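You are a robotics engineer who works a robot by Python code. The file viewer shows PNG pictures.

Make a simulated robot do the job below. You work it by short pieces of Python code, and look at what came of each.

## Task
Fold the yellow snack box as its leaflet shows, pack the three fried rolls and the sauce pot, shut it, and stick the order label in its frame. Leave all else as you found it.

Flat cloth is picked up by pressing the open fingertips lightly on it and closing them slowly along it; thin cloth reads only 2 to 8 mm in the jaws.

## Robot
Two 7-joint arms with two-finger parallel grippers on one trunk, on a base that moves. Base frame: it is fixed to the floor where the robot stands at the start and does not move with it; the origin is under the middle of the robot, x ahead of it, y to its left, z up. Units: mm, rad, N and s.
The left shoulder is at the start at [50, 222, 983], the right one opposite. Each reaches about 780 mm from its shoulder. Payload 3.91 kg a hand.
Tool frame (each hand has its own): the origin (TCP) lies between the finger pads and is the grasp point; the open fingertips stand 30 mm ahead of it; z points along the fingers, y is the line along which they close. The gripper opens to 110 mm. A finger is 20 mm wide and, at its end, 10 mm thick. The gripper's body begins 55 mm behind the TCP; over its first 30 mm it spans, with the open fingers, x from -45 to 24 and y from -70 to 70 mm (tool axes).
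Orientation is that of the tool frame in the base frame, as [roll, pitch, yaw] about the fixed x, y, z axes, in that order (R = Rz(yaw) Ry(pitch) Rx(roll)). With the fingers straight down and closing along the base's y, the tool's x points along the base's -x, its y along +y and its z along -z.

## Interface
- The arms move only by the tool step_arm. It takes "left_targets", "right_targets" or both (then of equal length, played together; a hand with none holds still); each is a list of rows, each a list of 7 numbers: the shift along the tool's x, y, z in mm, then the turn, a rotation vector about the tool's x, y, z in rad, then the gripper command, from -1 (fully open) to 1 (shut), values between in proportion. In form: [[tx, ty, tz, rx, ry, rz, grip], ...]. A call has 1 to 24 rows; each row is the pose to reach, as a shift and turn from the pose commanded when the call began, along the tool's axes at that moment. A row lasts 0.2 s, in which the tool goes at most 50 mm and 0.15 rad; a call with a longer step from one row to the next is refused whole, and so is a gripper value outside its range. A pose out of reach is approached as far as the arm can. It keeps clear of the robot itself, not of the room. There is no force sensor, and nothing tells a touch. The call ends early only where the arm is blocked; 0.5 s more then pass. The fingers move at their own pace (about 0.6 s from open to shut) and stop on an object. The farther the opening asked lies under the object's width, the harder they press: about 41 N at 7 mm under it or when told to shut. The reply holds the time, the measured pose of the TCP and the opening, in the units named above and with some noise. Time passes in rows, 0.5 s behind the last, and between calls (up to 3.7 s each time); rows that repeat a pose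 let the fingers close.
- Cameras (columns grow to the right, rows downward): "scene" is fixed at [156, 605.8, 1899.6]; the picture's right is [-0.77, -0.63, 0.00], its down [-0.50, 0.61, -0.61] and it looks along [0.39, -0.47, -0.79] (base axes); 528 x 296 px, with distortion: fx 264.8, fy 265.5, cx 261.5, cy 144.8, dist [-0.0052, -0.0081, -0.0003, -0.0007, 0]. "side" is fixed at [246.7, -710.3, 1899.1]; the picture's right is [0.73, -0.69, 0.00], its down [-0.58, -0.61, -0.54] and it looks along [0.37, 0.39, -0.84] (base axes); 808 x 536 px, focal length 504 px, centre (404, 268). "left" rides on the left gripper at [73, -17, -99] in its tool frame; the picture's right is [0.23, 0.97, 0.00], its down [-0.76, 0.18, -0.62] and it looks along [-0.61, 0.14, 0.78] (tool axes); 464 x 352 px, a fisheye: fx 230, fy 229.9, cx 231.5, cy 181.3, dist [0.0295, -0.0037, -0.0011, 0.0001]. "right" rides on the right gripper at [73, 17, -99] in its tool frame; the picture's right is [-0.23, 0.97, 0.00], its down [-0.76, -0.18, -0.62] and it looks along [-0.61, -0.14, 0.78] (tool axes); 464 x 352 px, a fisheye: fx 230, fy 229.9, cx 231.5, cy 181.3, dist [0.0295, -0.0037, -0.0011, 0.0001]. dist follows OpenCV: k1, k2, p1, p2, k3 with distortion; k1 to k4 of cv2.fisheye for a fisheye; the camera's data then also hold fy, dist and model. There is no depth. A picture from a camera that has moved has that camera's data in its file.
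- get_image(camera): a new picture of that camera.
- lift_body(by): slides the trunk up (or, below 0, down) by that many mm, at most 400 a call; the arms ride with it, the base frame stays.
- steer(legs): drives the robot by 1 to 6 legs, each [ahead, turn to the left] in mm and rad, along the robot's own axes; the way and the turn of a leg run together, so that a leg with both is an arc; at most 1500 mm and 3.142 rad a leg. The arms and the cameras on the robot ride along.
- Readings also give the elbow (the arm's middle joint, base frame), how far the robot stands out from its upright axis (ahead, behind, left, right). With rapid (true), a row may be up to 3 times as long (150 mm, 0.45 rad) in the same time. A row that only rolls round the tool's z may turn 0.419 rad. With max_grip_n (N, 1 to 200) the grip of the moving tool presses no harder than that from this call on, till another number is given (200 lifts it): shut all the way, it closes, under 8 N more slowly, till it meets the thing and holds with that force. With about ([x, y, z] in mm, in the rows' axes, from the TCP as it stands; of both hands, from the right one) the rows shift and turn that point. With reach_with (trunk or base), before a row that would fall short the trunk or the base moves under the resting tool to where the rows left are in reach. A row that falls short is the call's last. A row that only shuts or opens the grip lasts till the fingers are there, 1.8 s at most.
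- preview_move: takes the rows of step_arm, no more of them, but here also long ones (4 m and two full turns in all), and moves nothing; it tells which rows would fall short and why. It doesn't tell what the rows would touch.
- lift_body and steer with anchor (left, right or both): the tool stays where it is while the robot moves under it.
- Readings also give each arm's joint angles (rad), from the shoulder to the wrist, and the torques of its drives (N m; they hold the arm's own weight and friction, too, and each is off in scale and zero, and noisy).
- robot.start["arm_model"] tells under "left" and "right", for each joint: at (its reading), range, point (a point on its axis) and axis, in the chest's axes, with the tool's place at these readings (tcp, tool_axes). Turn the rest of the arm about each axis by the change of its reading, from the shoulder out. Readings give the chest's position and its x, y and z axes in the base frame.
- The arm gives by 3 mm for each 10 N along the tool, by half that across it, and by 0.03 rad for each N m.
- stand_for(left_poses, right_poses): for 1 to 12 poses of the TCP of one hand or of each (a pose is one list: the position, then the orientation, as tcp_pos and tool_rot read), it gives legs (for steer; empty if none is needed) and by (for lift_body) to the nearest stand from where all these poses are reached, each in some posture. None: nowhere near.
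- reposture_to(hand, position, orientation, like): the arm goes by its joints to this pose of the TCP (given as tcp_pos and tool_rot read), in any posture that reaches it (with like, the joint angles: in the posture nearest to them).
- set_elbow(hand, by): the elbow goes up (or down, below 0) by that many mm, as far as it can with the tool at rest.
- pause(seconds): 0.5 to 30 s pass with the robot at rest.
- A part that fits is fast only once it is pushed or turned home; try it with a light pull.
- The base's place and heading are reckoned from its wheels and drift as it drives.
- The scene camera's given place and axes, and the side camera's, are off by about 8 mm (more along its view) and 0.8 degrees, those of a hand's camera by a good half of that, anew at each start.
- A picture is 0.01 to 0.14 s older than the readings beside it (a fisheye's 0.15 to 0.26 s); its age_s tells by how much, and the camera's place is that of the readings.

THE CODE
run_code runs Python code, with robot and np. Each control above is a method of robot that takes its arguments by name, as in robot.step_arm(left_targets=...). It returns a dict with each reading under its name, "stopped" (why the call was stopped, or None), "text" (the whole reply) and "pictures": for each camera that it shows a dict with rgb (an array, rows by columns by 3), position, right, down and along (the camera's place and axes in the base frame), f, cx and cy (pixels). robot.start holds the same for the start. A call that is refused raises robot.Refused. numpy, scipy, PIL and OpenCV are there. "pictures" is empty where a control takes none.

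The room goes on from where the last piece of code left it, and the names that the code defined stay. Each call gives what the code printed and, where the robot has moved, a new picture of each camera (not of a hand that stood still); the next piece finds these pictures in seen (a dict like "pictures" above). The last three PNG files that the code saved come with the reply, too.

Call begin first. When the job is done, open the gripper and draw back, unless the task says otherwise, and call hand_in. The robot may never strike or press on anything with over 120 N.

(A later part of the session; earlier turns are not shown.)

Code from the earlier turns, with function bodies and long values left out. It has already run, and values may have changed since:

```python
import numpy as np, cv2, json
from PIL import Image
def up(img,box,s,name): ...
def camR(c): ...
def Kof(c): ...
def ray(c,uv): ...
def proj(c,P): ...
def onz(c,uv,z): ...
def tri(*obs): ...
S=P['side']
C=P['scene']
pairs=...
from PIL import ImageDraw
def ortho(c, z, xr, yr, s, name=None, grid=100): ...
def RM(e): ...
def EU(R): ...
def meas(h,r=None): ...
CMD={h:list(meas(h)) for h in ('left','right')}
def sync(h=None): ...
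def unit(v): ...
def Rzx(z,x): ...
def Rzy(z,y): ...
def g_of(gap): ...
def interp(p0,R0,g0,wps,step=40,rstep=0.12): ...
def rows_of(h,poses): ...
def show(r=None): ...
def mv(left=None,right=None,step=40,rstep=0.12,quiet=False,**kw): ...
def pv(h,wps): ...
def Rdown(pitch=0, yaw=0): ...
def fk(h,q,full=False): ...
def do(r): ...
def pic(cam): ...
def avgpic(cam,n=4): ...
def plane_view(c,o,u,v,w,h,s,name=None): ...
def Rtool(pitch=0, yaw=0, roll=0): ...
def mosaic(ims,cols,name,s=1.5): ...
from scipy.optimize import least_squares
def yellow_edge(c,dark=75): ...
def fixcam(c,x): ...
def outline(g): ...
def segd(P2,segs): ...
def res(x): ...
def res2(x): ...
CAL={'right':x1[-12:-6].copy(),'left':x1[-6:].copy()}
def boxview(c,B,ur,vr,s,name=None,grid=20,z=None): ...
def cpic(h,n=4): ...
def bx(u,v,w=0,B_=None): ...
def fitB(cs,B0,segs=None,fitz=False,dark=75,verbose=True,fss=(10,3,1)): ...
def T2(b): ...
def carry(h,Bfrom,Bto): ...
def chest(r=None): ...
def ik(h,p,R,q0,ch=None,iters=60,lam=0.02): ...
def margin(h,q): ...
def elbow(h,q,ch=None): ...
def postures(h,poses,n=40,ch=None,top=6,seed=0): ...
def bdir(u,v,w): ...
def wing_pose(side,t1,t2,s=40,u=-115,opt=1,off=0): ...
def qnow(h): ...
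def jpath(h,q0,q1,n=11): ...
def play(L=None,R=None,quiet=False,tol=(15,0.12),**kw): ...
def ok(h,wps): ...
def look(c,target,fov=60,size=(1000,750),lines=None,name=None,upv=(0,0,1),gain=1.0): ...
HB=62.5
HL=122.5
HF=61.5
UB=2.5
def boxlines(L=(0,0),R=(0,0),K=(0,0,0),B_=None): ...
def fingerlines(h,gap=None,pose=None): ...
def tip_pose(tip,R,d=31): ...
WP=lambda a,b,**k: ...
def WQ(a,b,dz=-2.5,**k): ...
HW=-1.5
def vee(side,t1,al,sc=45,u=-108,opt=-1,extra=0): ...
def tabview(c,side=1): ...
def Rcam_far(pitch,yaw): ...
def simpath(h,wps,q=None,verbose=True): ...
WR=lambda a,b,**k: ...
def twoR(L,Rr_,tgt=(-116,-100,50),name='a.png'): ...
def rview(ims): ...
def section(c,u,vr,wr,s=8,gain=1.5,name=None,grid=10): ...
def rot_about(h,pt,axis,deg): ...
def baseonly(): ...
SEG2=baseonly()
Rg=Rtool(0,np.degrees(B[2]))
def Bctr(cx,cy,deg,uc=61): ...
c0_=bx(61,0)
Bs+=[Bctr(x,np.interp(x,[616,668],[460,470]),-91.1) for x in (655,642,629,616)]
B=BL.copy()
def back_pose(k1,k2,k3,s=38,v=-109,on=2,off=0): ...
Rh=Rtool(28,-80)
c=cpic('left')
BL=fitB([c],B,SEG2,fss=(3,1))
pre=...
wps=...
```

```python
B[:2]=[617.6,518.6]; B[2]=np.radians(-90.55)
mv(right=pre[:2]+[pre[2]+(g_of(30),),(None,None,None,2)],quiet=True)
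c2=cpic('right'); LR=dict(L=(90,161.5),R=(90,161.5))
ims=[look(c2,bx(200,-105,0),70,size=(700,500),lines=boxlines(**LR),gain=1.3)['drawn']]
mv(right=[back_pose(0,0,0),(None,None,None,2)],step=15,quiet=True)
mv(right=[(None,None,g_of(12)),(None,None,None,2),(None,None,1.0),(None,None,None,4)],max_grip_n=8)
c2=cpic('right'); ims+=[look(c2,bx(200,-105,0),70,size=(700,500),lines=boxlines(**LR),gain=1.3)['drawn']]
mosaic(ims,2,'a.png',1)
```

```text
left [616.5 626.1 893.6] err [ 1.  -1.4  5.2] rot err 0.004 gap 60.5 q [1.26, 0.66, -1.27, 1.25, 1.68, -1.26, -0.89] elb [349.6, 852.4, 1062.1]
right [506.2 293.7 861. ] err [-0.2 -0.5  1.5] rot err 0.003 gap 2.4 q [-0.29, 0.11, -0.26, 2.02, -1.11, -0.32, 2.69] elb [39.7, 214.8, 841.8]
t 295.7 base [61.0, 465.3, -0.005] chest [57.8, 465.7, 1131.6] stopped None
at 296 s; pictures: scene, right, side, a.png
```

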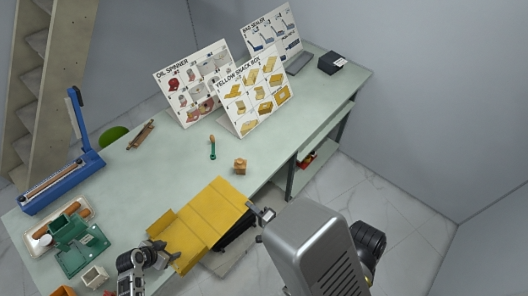

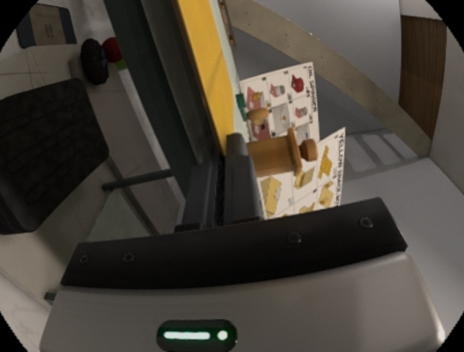

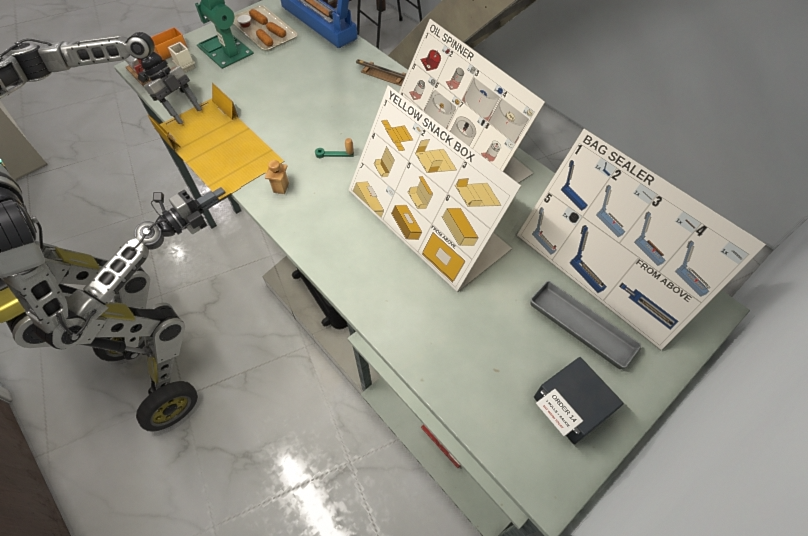

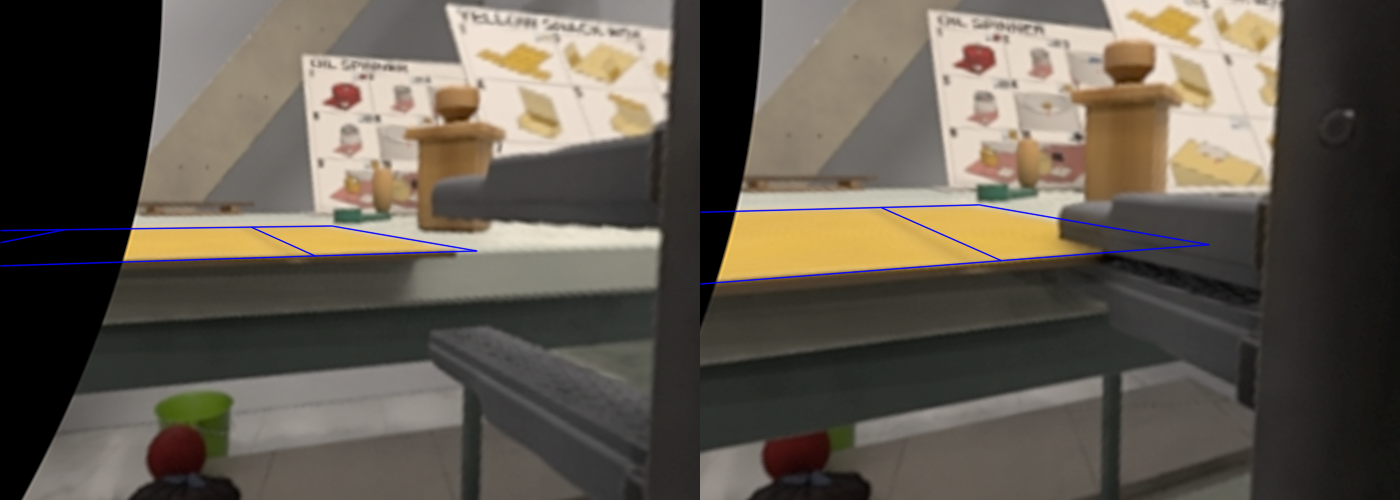

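```python
wps=[back_pose(2,2,0),back_pose(4,5,0),back_pose(7,10,0),back_pose(10,15,0)]+[back_pose(a,15,0) for a in np.arange(14,87,4)]
r=mv(right=wps)
def sideview(K,name='a.png'):
    c=cpic('left'); c2=cpic('right'); s_=pic('side')
    mosaic([look(c,bx(0,0,20),100,size=(700,600),lines=boxlines(K=K,**LR))['drawn'],look(c2,bx(0,-105,130),100,size=(700,600),lines=boxlines(K=K,**LR),gain=1.3)['drawn']],2,name,1)
    up(s_['rgb'],(100,20,330,220),4,'b.png')
sideview((86,15,0))
```

```text
left [616.7 626.1 893.6] err [ 1.2 -1.4  5.2] rot err 0.009 gap 60.5 q [1.26, 0.66, -1.27, 1.25, 1.68, -1.27, -0.89] elb [349.6, 852.4, 1062.1]
right [ 509.6  542.2 1081.5] err [ 0.8 -1.2  2.1] rot err 0.008 gap 2.2 q [0.69, -0.18, -1.12, 1.9, -0.84, -1.56, 0.7] elb [299.6, 314.5, 914.8]
t 301.6 base [61.0, 465.4, -0.005] chest [58.0, 465.5, 1131.3] stopped None
at 302 s; pictures: scene, right, side, a.png, b.png
```

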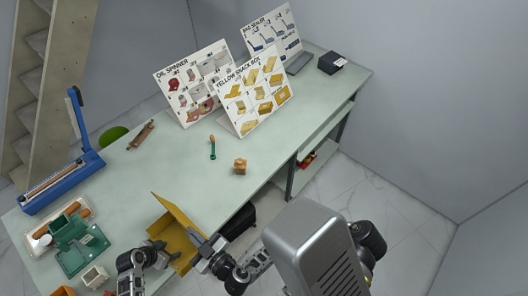

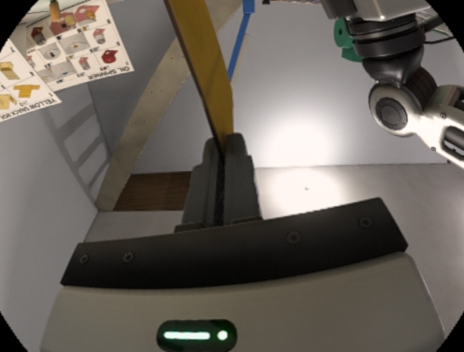

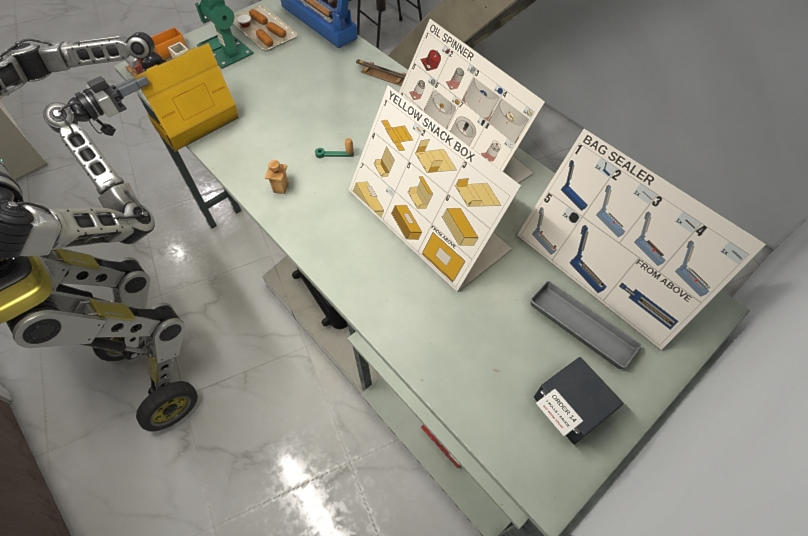

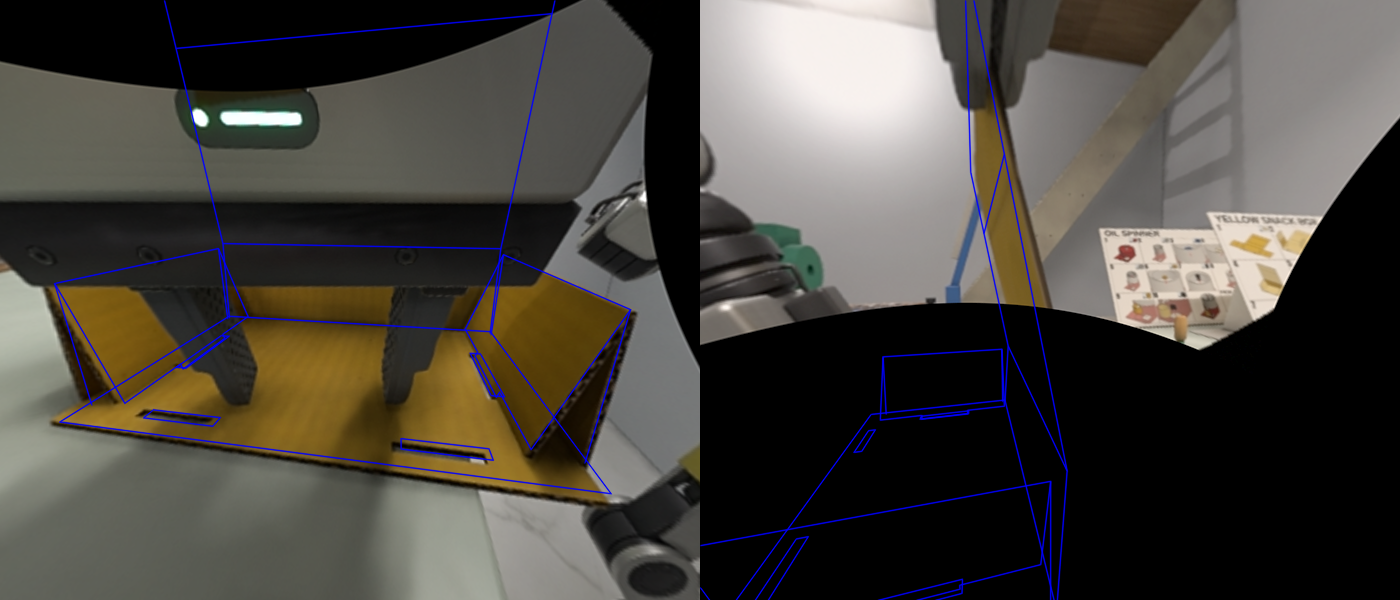

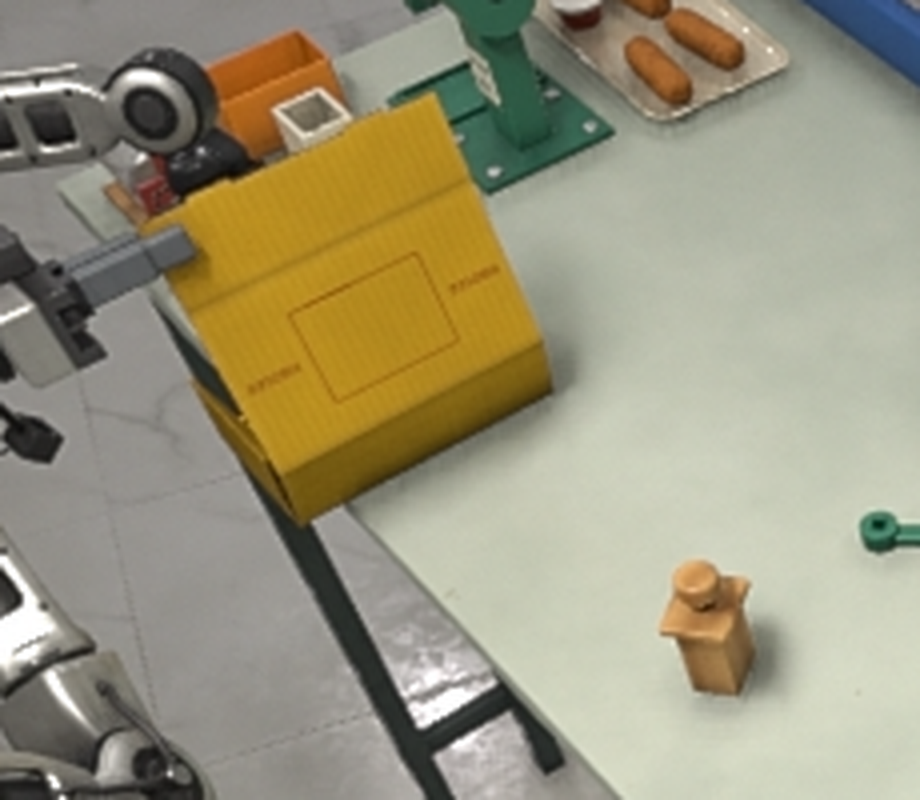

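```python
B[1]=521.0
BP=lambda a,b,c_,**k: back_pose(a,b,c_,**{'s':40.4,**k})
r=mv(right=[BP(86,15,0),BP(89,14,0),BP(91,14,0),(None,None,None,3)],quiet=True)
s1=pic('side'); s1b=pic('scene')
wps=[BP(np.interp(k,[0,40],[90,84]),np.interp(k,[0,40],[15,22]),k) for k in np.arange(5,91,5)]
r=mv(right=wps)
sideview((84,22,90))
s2=pic('side')
mosaic([cv2.resize(x['rgb'][20:180,110:270],None,fx=4,fy=4,interpolation=cv2.INTER_CUBIC) for x in (s1,s2)],2,'b.png',1)
```

```text
left [616.5 625.9 893.6] err [ 1.  -1.6  5.2] rot err 0.005 gap 60.5 q [1.26, 0.66, -1.27, 1.25, 1.68, -1.27, -0.89] elb [349.6, 852.4, 1062.1]
right [ 509.2  584.4 1030. ] err [-0.  -1.2  1.7] rot err 0.009 gap 4.6 q [1.01, -0.15, -1.48, 1.7, -0.58, -1.76, -0.49] elb [356.9, 304.4, 975.5]
t 307.2 base [61.0, 465.4, -0.005] chest [58.0, 465.7, 1131.6] stopped None
at 307 s; pictures: scene, right, side, a.png, b.png
```

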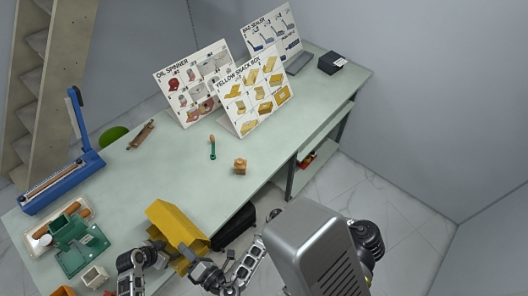

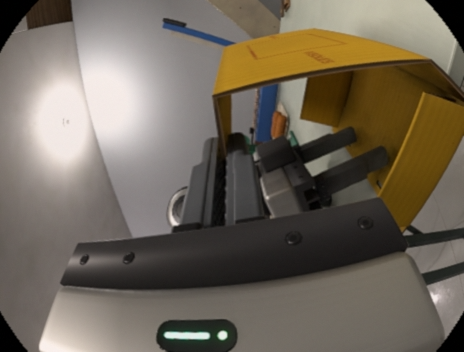

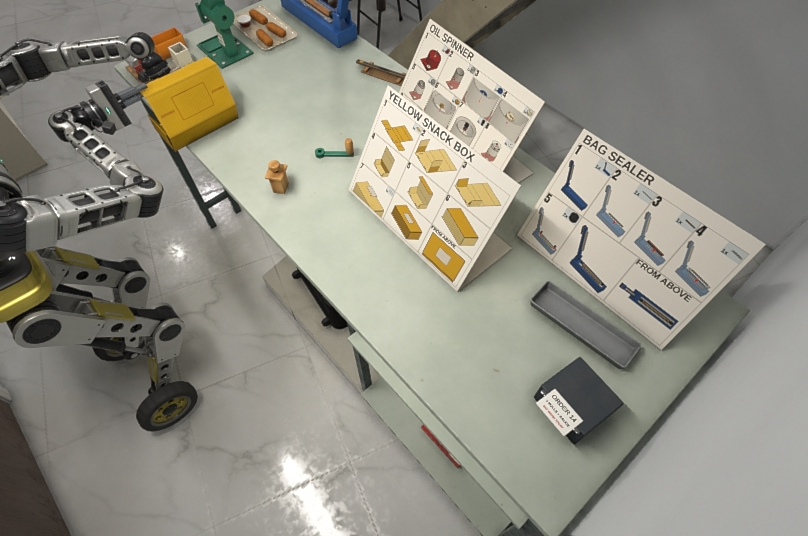

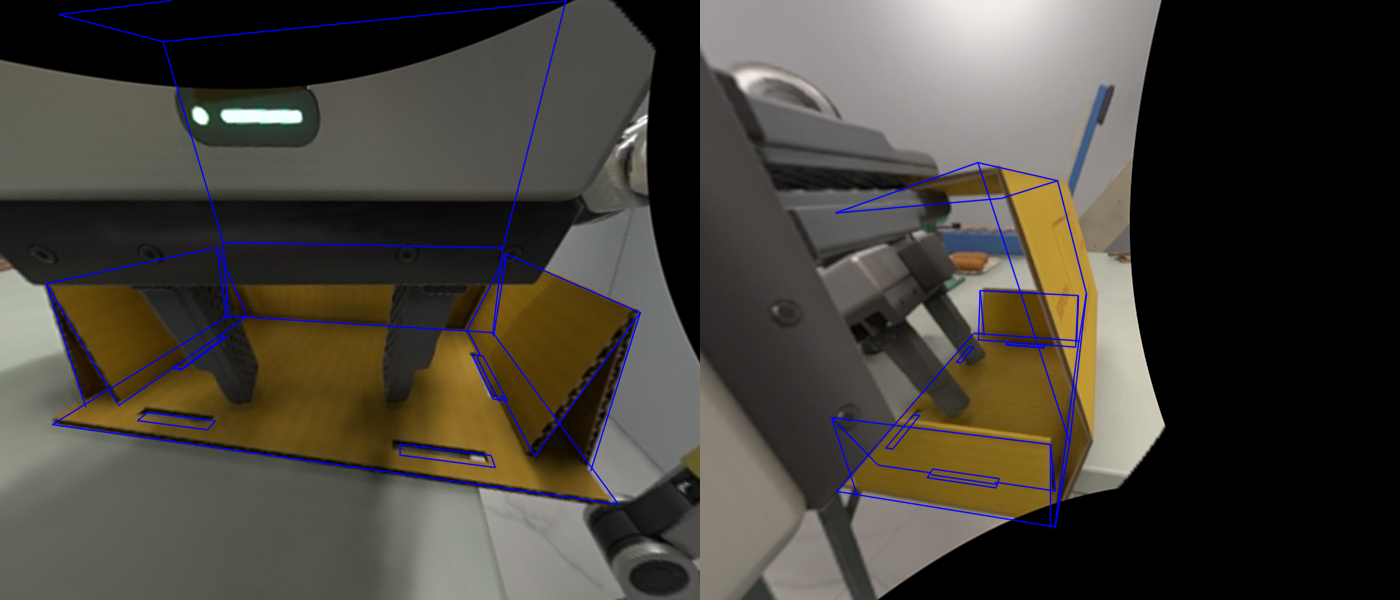

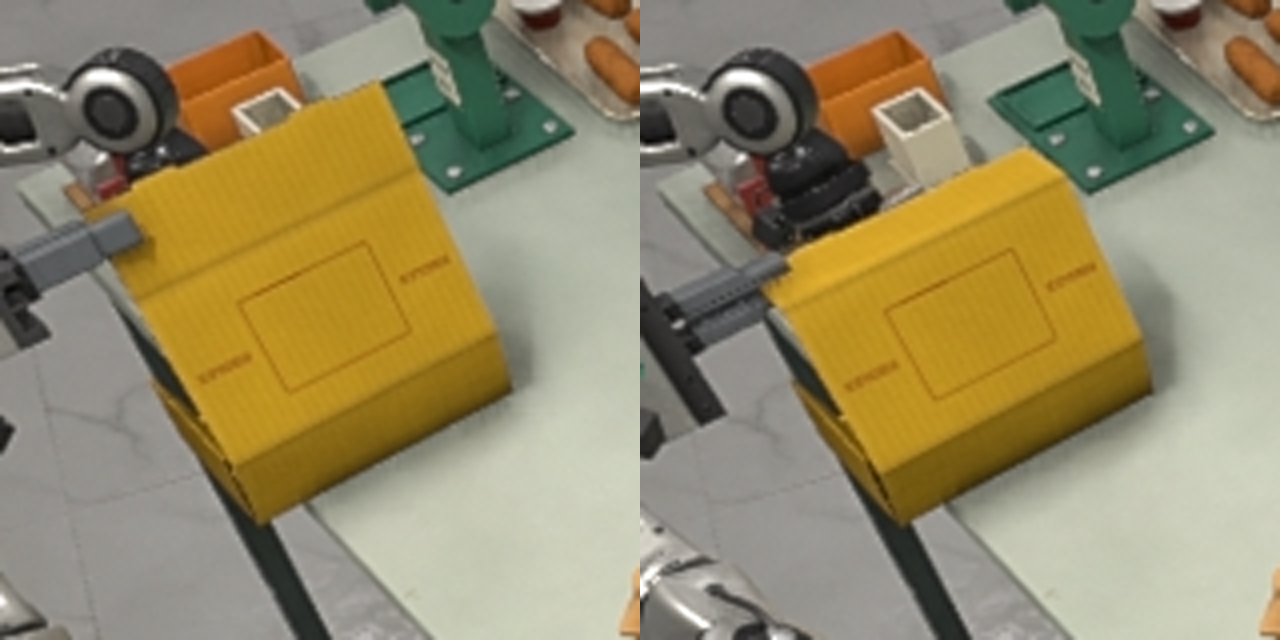

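```python
r=mv(right=[(None,None,1.0,3)],max_grip_n=20)
def ssection(c,v=-105.3,ur=(-150,110),wr=(-20,220),s=4,gain=1.4,name=None,grid=20,K=None,pts=None):
    im=plane_view(c,bx(ur[0],v,wr[1]),bdir(1,0,0),bdir(0,0,-1),ur[1]-ur[0],wr[1]-wr[0],s)
    im=Image.fromarray((255*(im/255.)**(1/gain)).astype(np.uint8)); d=ImageDraw.Draw(im,'RGBA')
    for x in np.arange(np.ceil(wr[0]/grid)*grid,wr[1],grid):
        r=(wr[1]-x)*s; d.line([(0,r),(im.width,r)],fill=(0,0,255,50)); d.text((2,r),str(int(x)),fill=(0,0,255,255))
    for y in np.arange(np.ceil(ur[0]/grid)*grid,ur[1],grid):
        r=(y-ur[0])*s; d.line([(r,0),(r,im.height)],fill=(0,0,255,50)); d.text((r+2,2),str(int(y)),fill=(0,0,255,255))
    for q in pts or []:
        x,y=(q[0]-ur[0])*s,(wr[1]-q[1])*s; d.ellipse([x-3,y-3,x+3,y+3],fill=(255,0,0,255))
    if name: im.save(name)
    return np.array(im)
def tobox(p):
    d=np.array(p)-bx(0,0,0); return np.array([d@bdir(1,0,0),d@bdir(0,1,0),d[2]])
t=tobox(meas('right')[0]); print(t)
ssection(cpic('right'),name='a.png',pts=[t[[0,2]]]);
```

```text
left [616.6 626.  894. ] err [ 1.1 -1.5  5.6] rot err 0.007 gap 60.5 q [1.26, 0.66, -1.27, 1.25, 1.68, -1.27, -0.89] elb [348.1, 851.8, 1058.9]
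right [ 510.8  583.8 1027.7] err [ 1.6 -1.8 -0.6] rot err 0.010 gap 2.4 q [1.0, -0.15, -1.48, 1.7, -0.59, -1.76, -0.49] elb [353.0, 302.9, 974.8]
t 308.0 base [61.0, 465.3, -0.005] chest [58.2, 465.6, 1131.6] stopped None
[ -61.8 -107.4  166.7]
at 308 s; pictures: scene, side, a.png
```

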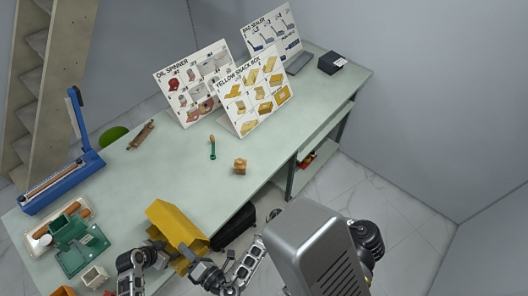

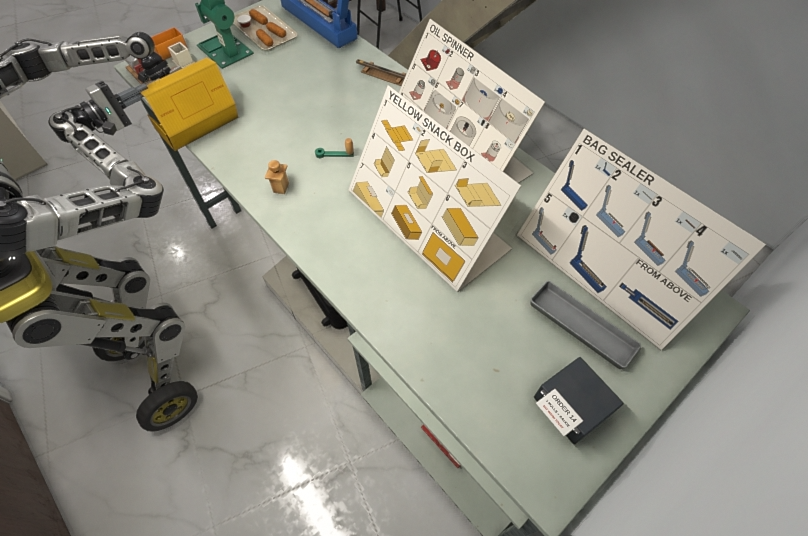

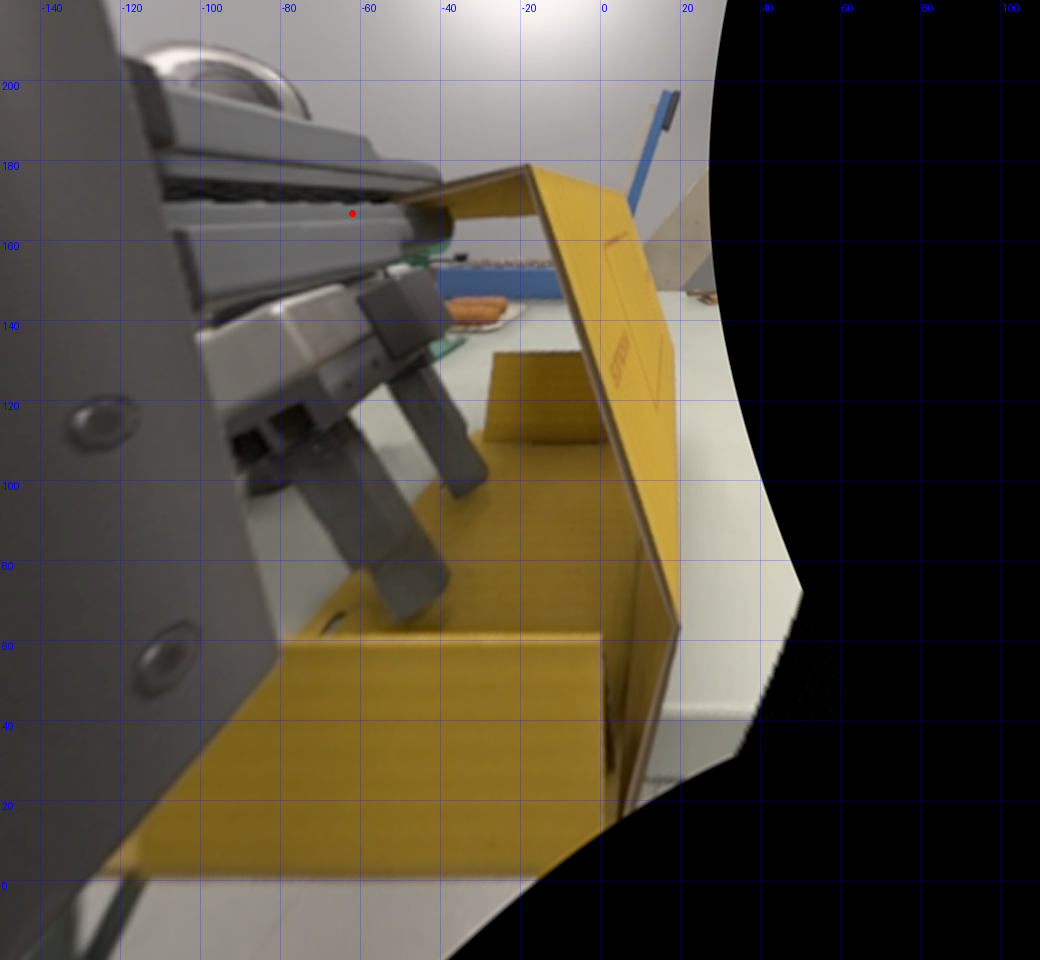

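```python
BP=lambda a,b,c_,**k: back_pose(a,b,c_,**{'s':44.5,**k})
print(tobox(BP(76,30,90)[0]))
wps=[BP(76,30,k) for k in np.arange(90,138,4.7)]
ok('right',wps); r=mv(right=wps+[(None,None,None,2)])
a=ssection(cpic('right'),s=2.7)
r=mv(right=wps[::-1],quiet=True)
# is the back fully creased? bring it against the side walls once
r=mv(right=[BP(80,26,88),BP(85,22,88),BP(89,20,88),(None,None,None,2)],quiet=True)
b=ssection(cpic('right'),s=2.7)
mosaic([a,b],2,'a.png',1)
```

```text
[ -58.9 -109.   164.6]
left [616.5 625.9 893.5] err [ 1.  -1.6  5.1] rot err 0.006 gap 60.5 q [1.26, 0.66, -1.27, 1.26, 1.68, -1.26, -0.89] elb [348.1, 851.8, 1058.9]
right [509.3 557.7 999.3] err [ 0.3 -0.7  1.1] rot err 0.009 gap 2.1 q [1.16, -0.05, -1.69, 1.76, -0.41, -1.85, -1.08] elb [377.0, 276.5, 1012.5]
t 310.7 base [61.0, 465.4, -0.005] chest [58.2, 465.7, 1131.8] stopped None
at 315 s; pictures: scene, right, side, a.png
```

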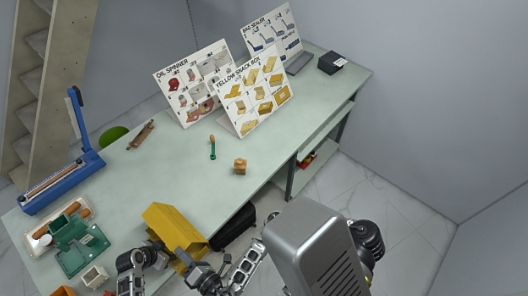

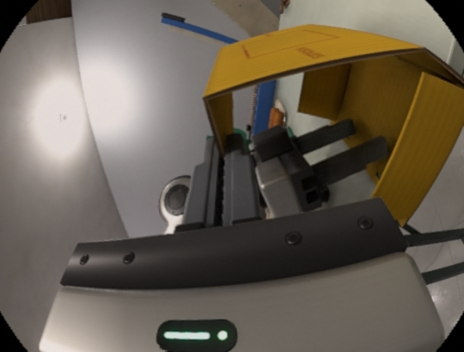

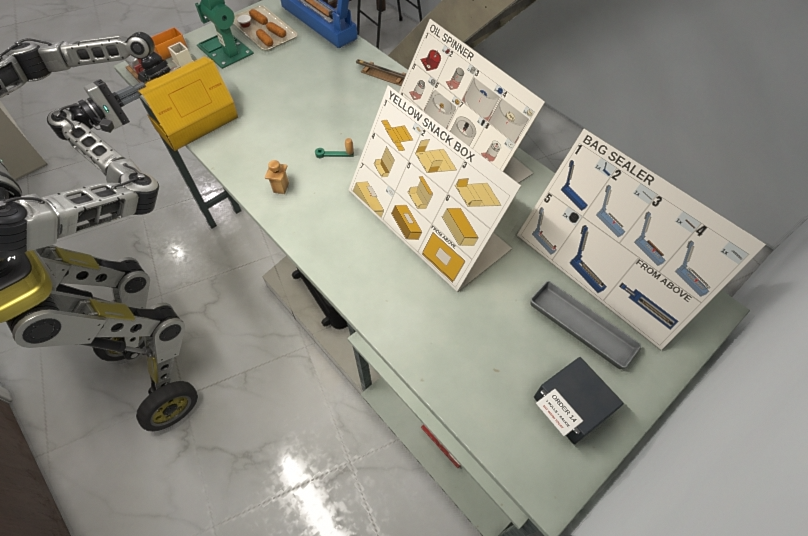

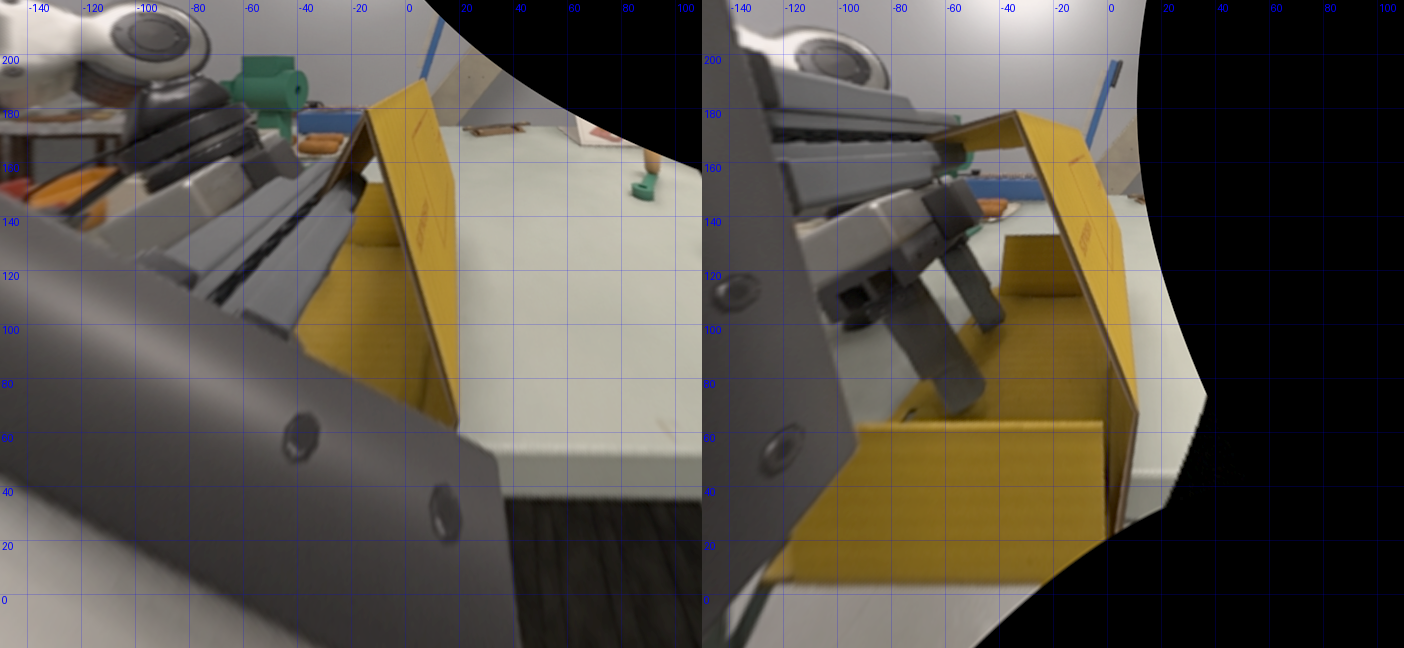

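```python
wps=[BP(80,28,88)]+[BP(a,np.interp(a,[48,80],[22,28]),90) for a in np.arange(76,47,-4)]
ok('right',wps); r=mv(right=wps,quiet=True)
a=ssection(cpic('right'),ur=(-100,160),s=2.7)
r=mv(right=[(None,None,g_of(25),2),(None,None,g_of(60),3)],quiet=True)
b=ssection(cpic('right'),ur=(-100,160),s=2.7)
mosaic([a,b],2,'a.png',1)
```

```text
at 318 s; pictures: scene, right, side, a.png
```

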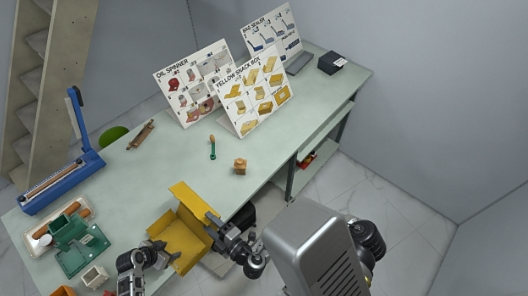

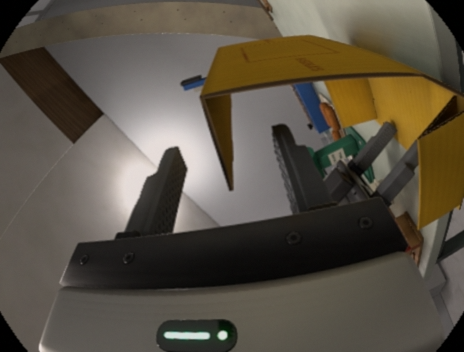

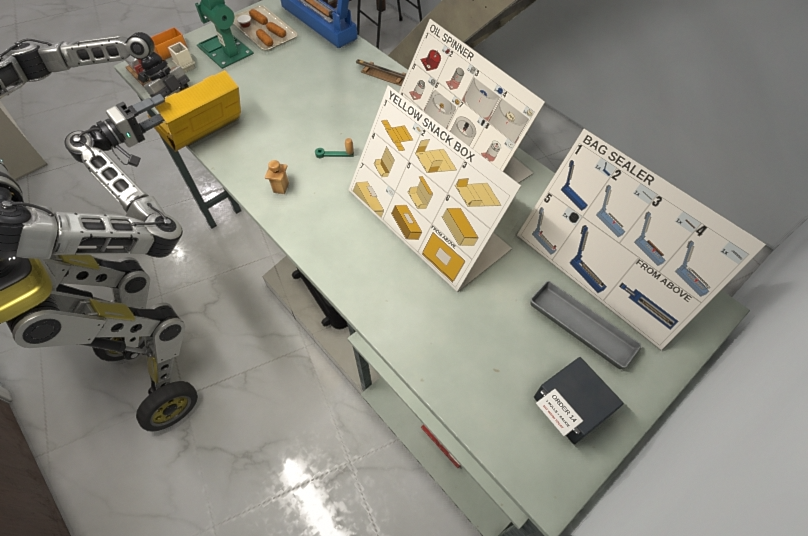

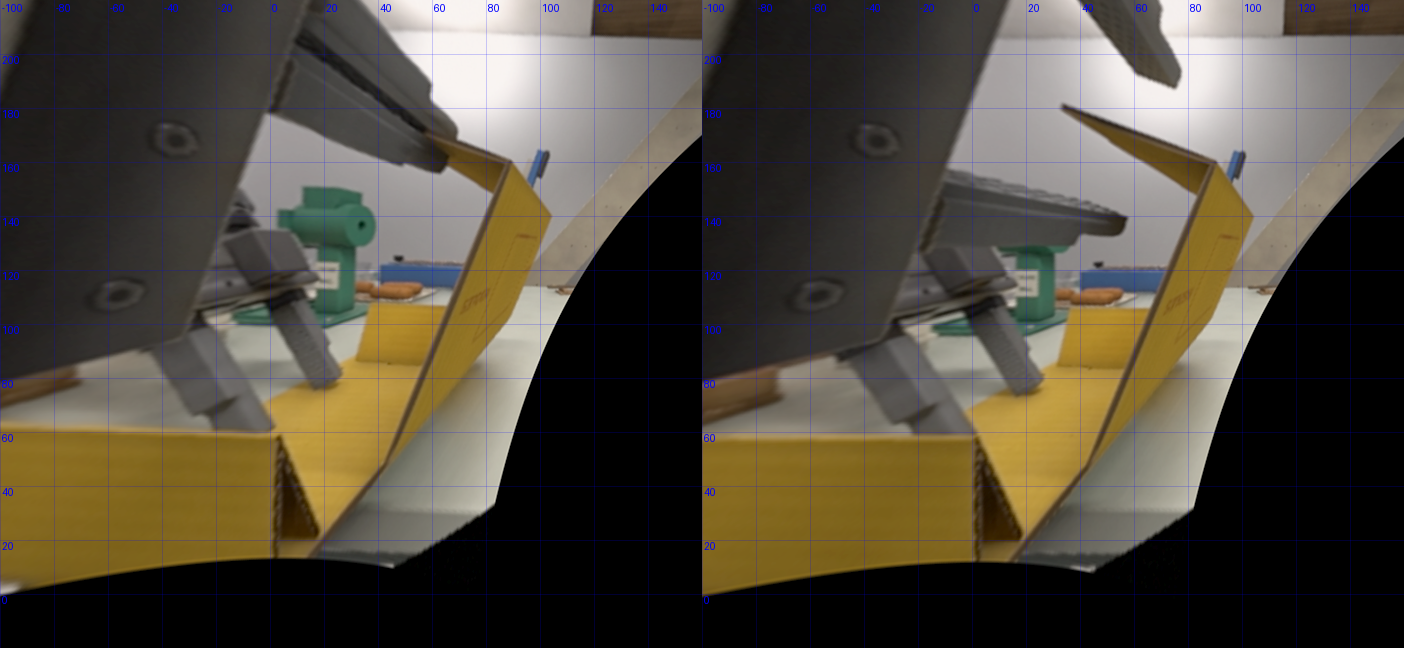

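```python
p,R=CMD['right']
mv(right=[(p+[-60,0,0],R)],step=15,quiet=True)
mv(left=[tip_pose(bx(-95,0,6),Rh)+(None,3),tip_pose(bx(-95,0,14),Rh)+(None,2),tip_pose(bx(-105,0,100),Rh)],step=20,quiet=True)
wps=[((450,300,1000),None),((450,150,1000),None)]; ok('right',wps); mv(right=wps,quiet=True)
wps=[((640,660,1060),Rtool(25,-40),-1.0),((720,640,1130),Rtool(30,25))]; ok('left',wps); mv(left=wps)
cA=cpic('left'); look(cA,(1000,850,900),70,name='a.png')
up(pic('side')['rgb'],(0,100,260,440),3,'b.png')
```

```text
Traceback (most recent call last):
  File "code68", line 5, in <module>
    wps=[((450,300,1000),None),((450,150,1000),None)]; ok('right',wps); mv(right=wps,quiet=True)
                                                       ~~^^^^^^^^^^^^^
  File "code25", line 28, in ok
    if 'every row' not in t: raise RuntimeError(t)
                             ^^^^^^^^^^^^^^^^^^^^^
RuntimeError: right hand would fall short: row 1, 2 (row 1: joint 4 at its end (1 is at the shoulder); short by 34.0 mm and 0.0 rad; another posture of the arm reaches the last pose; with reach_with the robot looks for a place from which the rows are in reach)
at 322 s; pictures: scene, right, left, side
```

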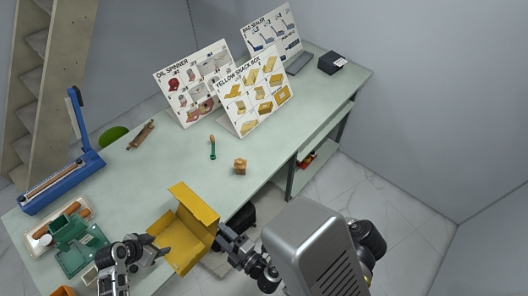

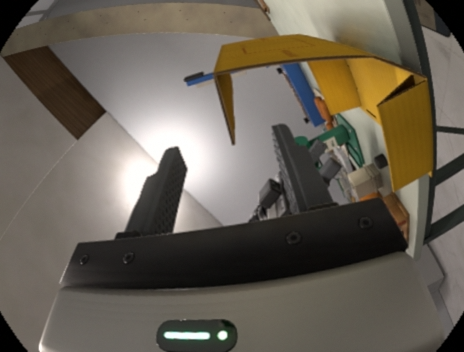

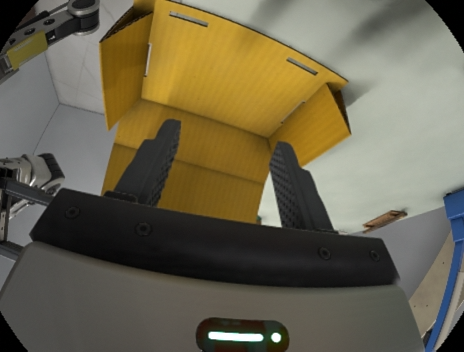

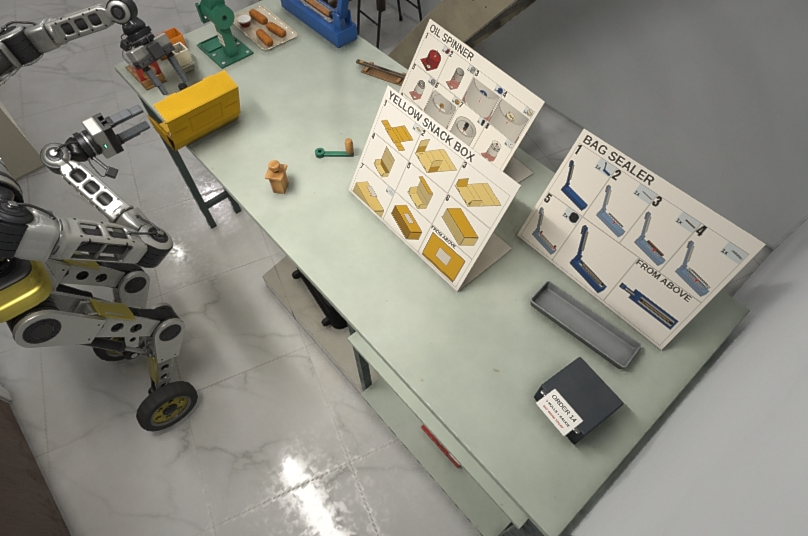

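```python
wps=[((450,400,950),None),((450,300,910),None),((460,120,930),None)]; ok('right',wps); mv(right=wps,quiet=True)
wps=[((640,660,1060),Rtool(25,-40),-1.0),((720,620,1130),Rtool(35,20))]; ok('left',wps); mv(left=wps)
cA=cpic('left'); look(cA,(1000,850,900),70,name='a.png')
up(pic('side')['rgb'],(0,100,260,440),3,'b.png')
```

```text
left [ 721.3  617.6 1131.3] err [ 1.3 -2.4  1.3] rot err 0.006 gap 110.1 q [1.79, 0.26, -1.4, 0.92, 1.09, -1.55, 0.97] elb [397.7, 738.8, 1201.6]
right [459.5 120.2 928.4] err [-0.5  0.2 -1.6] rot err 0.009 gap 59.9 q [0.43, 1.53, -1.32, 2.26, -1.08, -1.07, 1.07] elb [122.6, -53.8, 1106.6]
t 329.0 base [61.0, 465.3, -0.005] chest [58.3, 466.4, 1135.3] stopped None
at 329 s; pictures: scene, right, left, side, a.png, b.png
```

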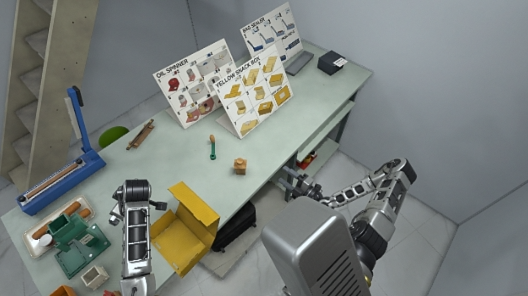

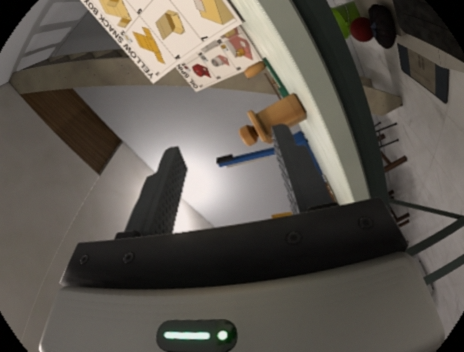

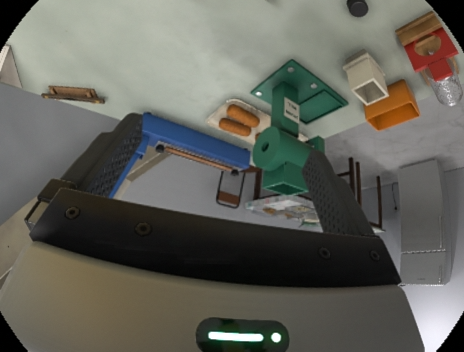

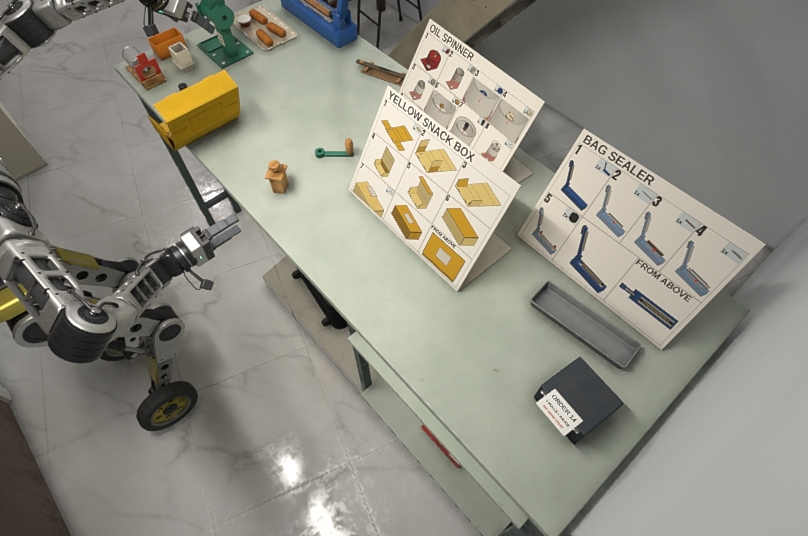

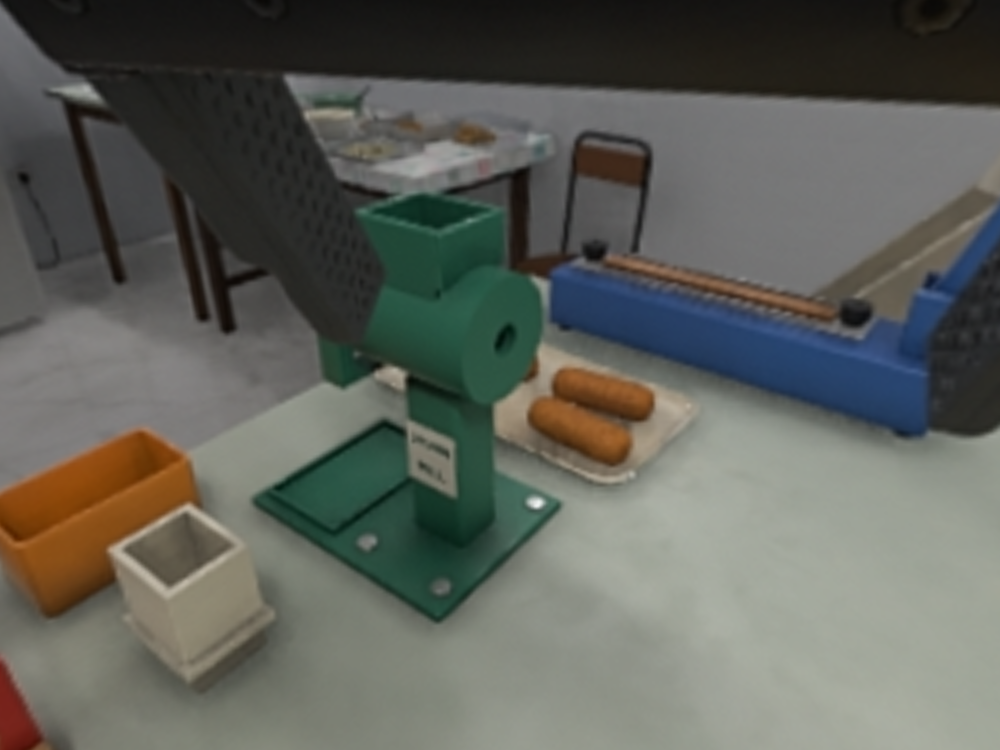

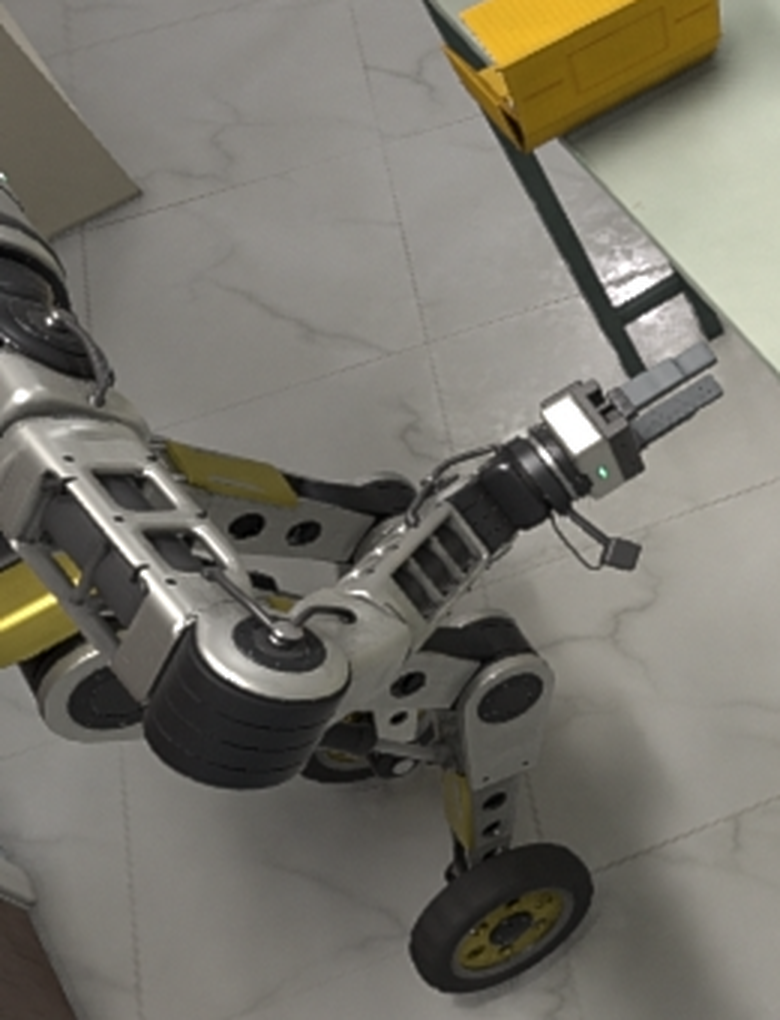

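```python
B0=np.array([752.2,462.2,np.radians(-13.946),861.0])
known={'flap R far':(249.2,-105.5),'flap L far':(249.2,105.5),'L tip back':(0,223.8),'L tip front':(-116.5,223.8),'R tip front':(-116.5,-223.8),'Lcorner':(0,105.5),'Rcorner':(0,-105.5)}
def calfixed(c,idx):
    X=np.array([bx(*known[k],0,B0) for k in known]); U=np.array([pairs[k][idx] for k in known])-0.5
    f=lambda x: np.r_[(proj(fixcam(c,x),X)-U).ravel()/0.5,x[:3]/[15,15,15],x[3:]/14]
    s=least_squares(f,np.zeros(6)); print(s.x,np.abs(s.fun[:-6]).max()*0.5); return s.x
CAL['side']=calfixed(S,0); CAL['scene']=calfixed(C,1)
Sx=fixcam(S,CAL['side']); Cx=fixcam(C,CAL['scene'])
vA=look(cA,(1000,850,900),70)
up(S['rgb'],(180,0,360,75),7,'a.png'); up(C['rgb'],(10,160,130,296),7,'b.png')
for k in ('label','leaf BL','leafTL','pot'): print(k,*tri((Sx,np.array(pairs[k][0])-.5),(Cx,np.array(pairs[k][1])-.5)))
s_=fixcam(pic('side'),CAL['side'])
def ony(c,uv,y):
    v=ray(c,uv)[0]; return c['position']+v*(y-c['position'][1])/v[1]
print('wheel hub',ony(s_,(510/3,100+928/3),465-200),'knee',ony(s_,(510/3,100+692/3),465-190),'hip',ony(s_,(100/3,100+695/3),465-170))
```

```text
[ 20.8 -12.1 -13.    0.6   2.    7.5] 0.6434834288556601
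[-9.9 -1.  -4.7  3.4 17.   7.7] 0.8946773250937383
label [ 686.3 -716.6  944.1] [1.9, 1.9]
leaf BL [785.   53.7 867.2] [2.4, 2.4]
leafTL [ 935.5   50.5 1136.1] [3.7, 3.7]
pot [1014.   908.9  886.6] [1.4, 1.4]
wheel hub [ 19.9 265.   81.7] knee [196.5 275.  478.2] hip [-38.1 295.  777.8]
at 329 s; pictures: a.png, b.png
```

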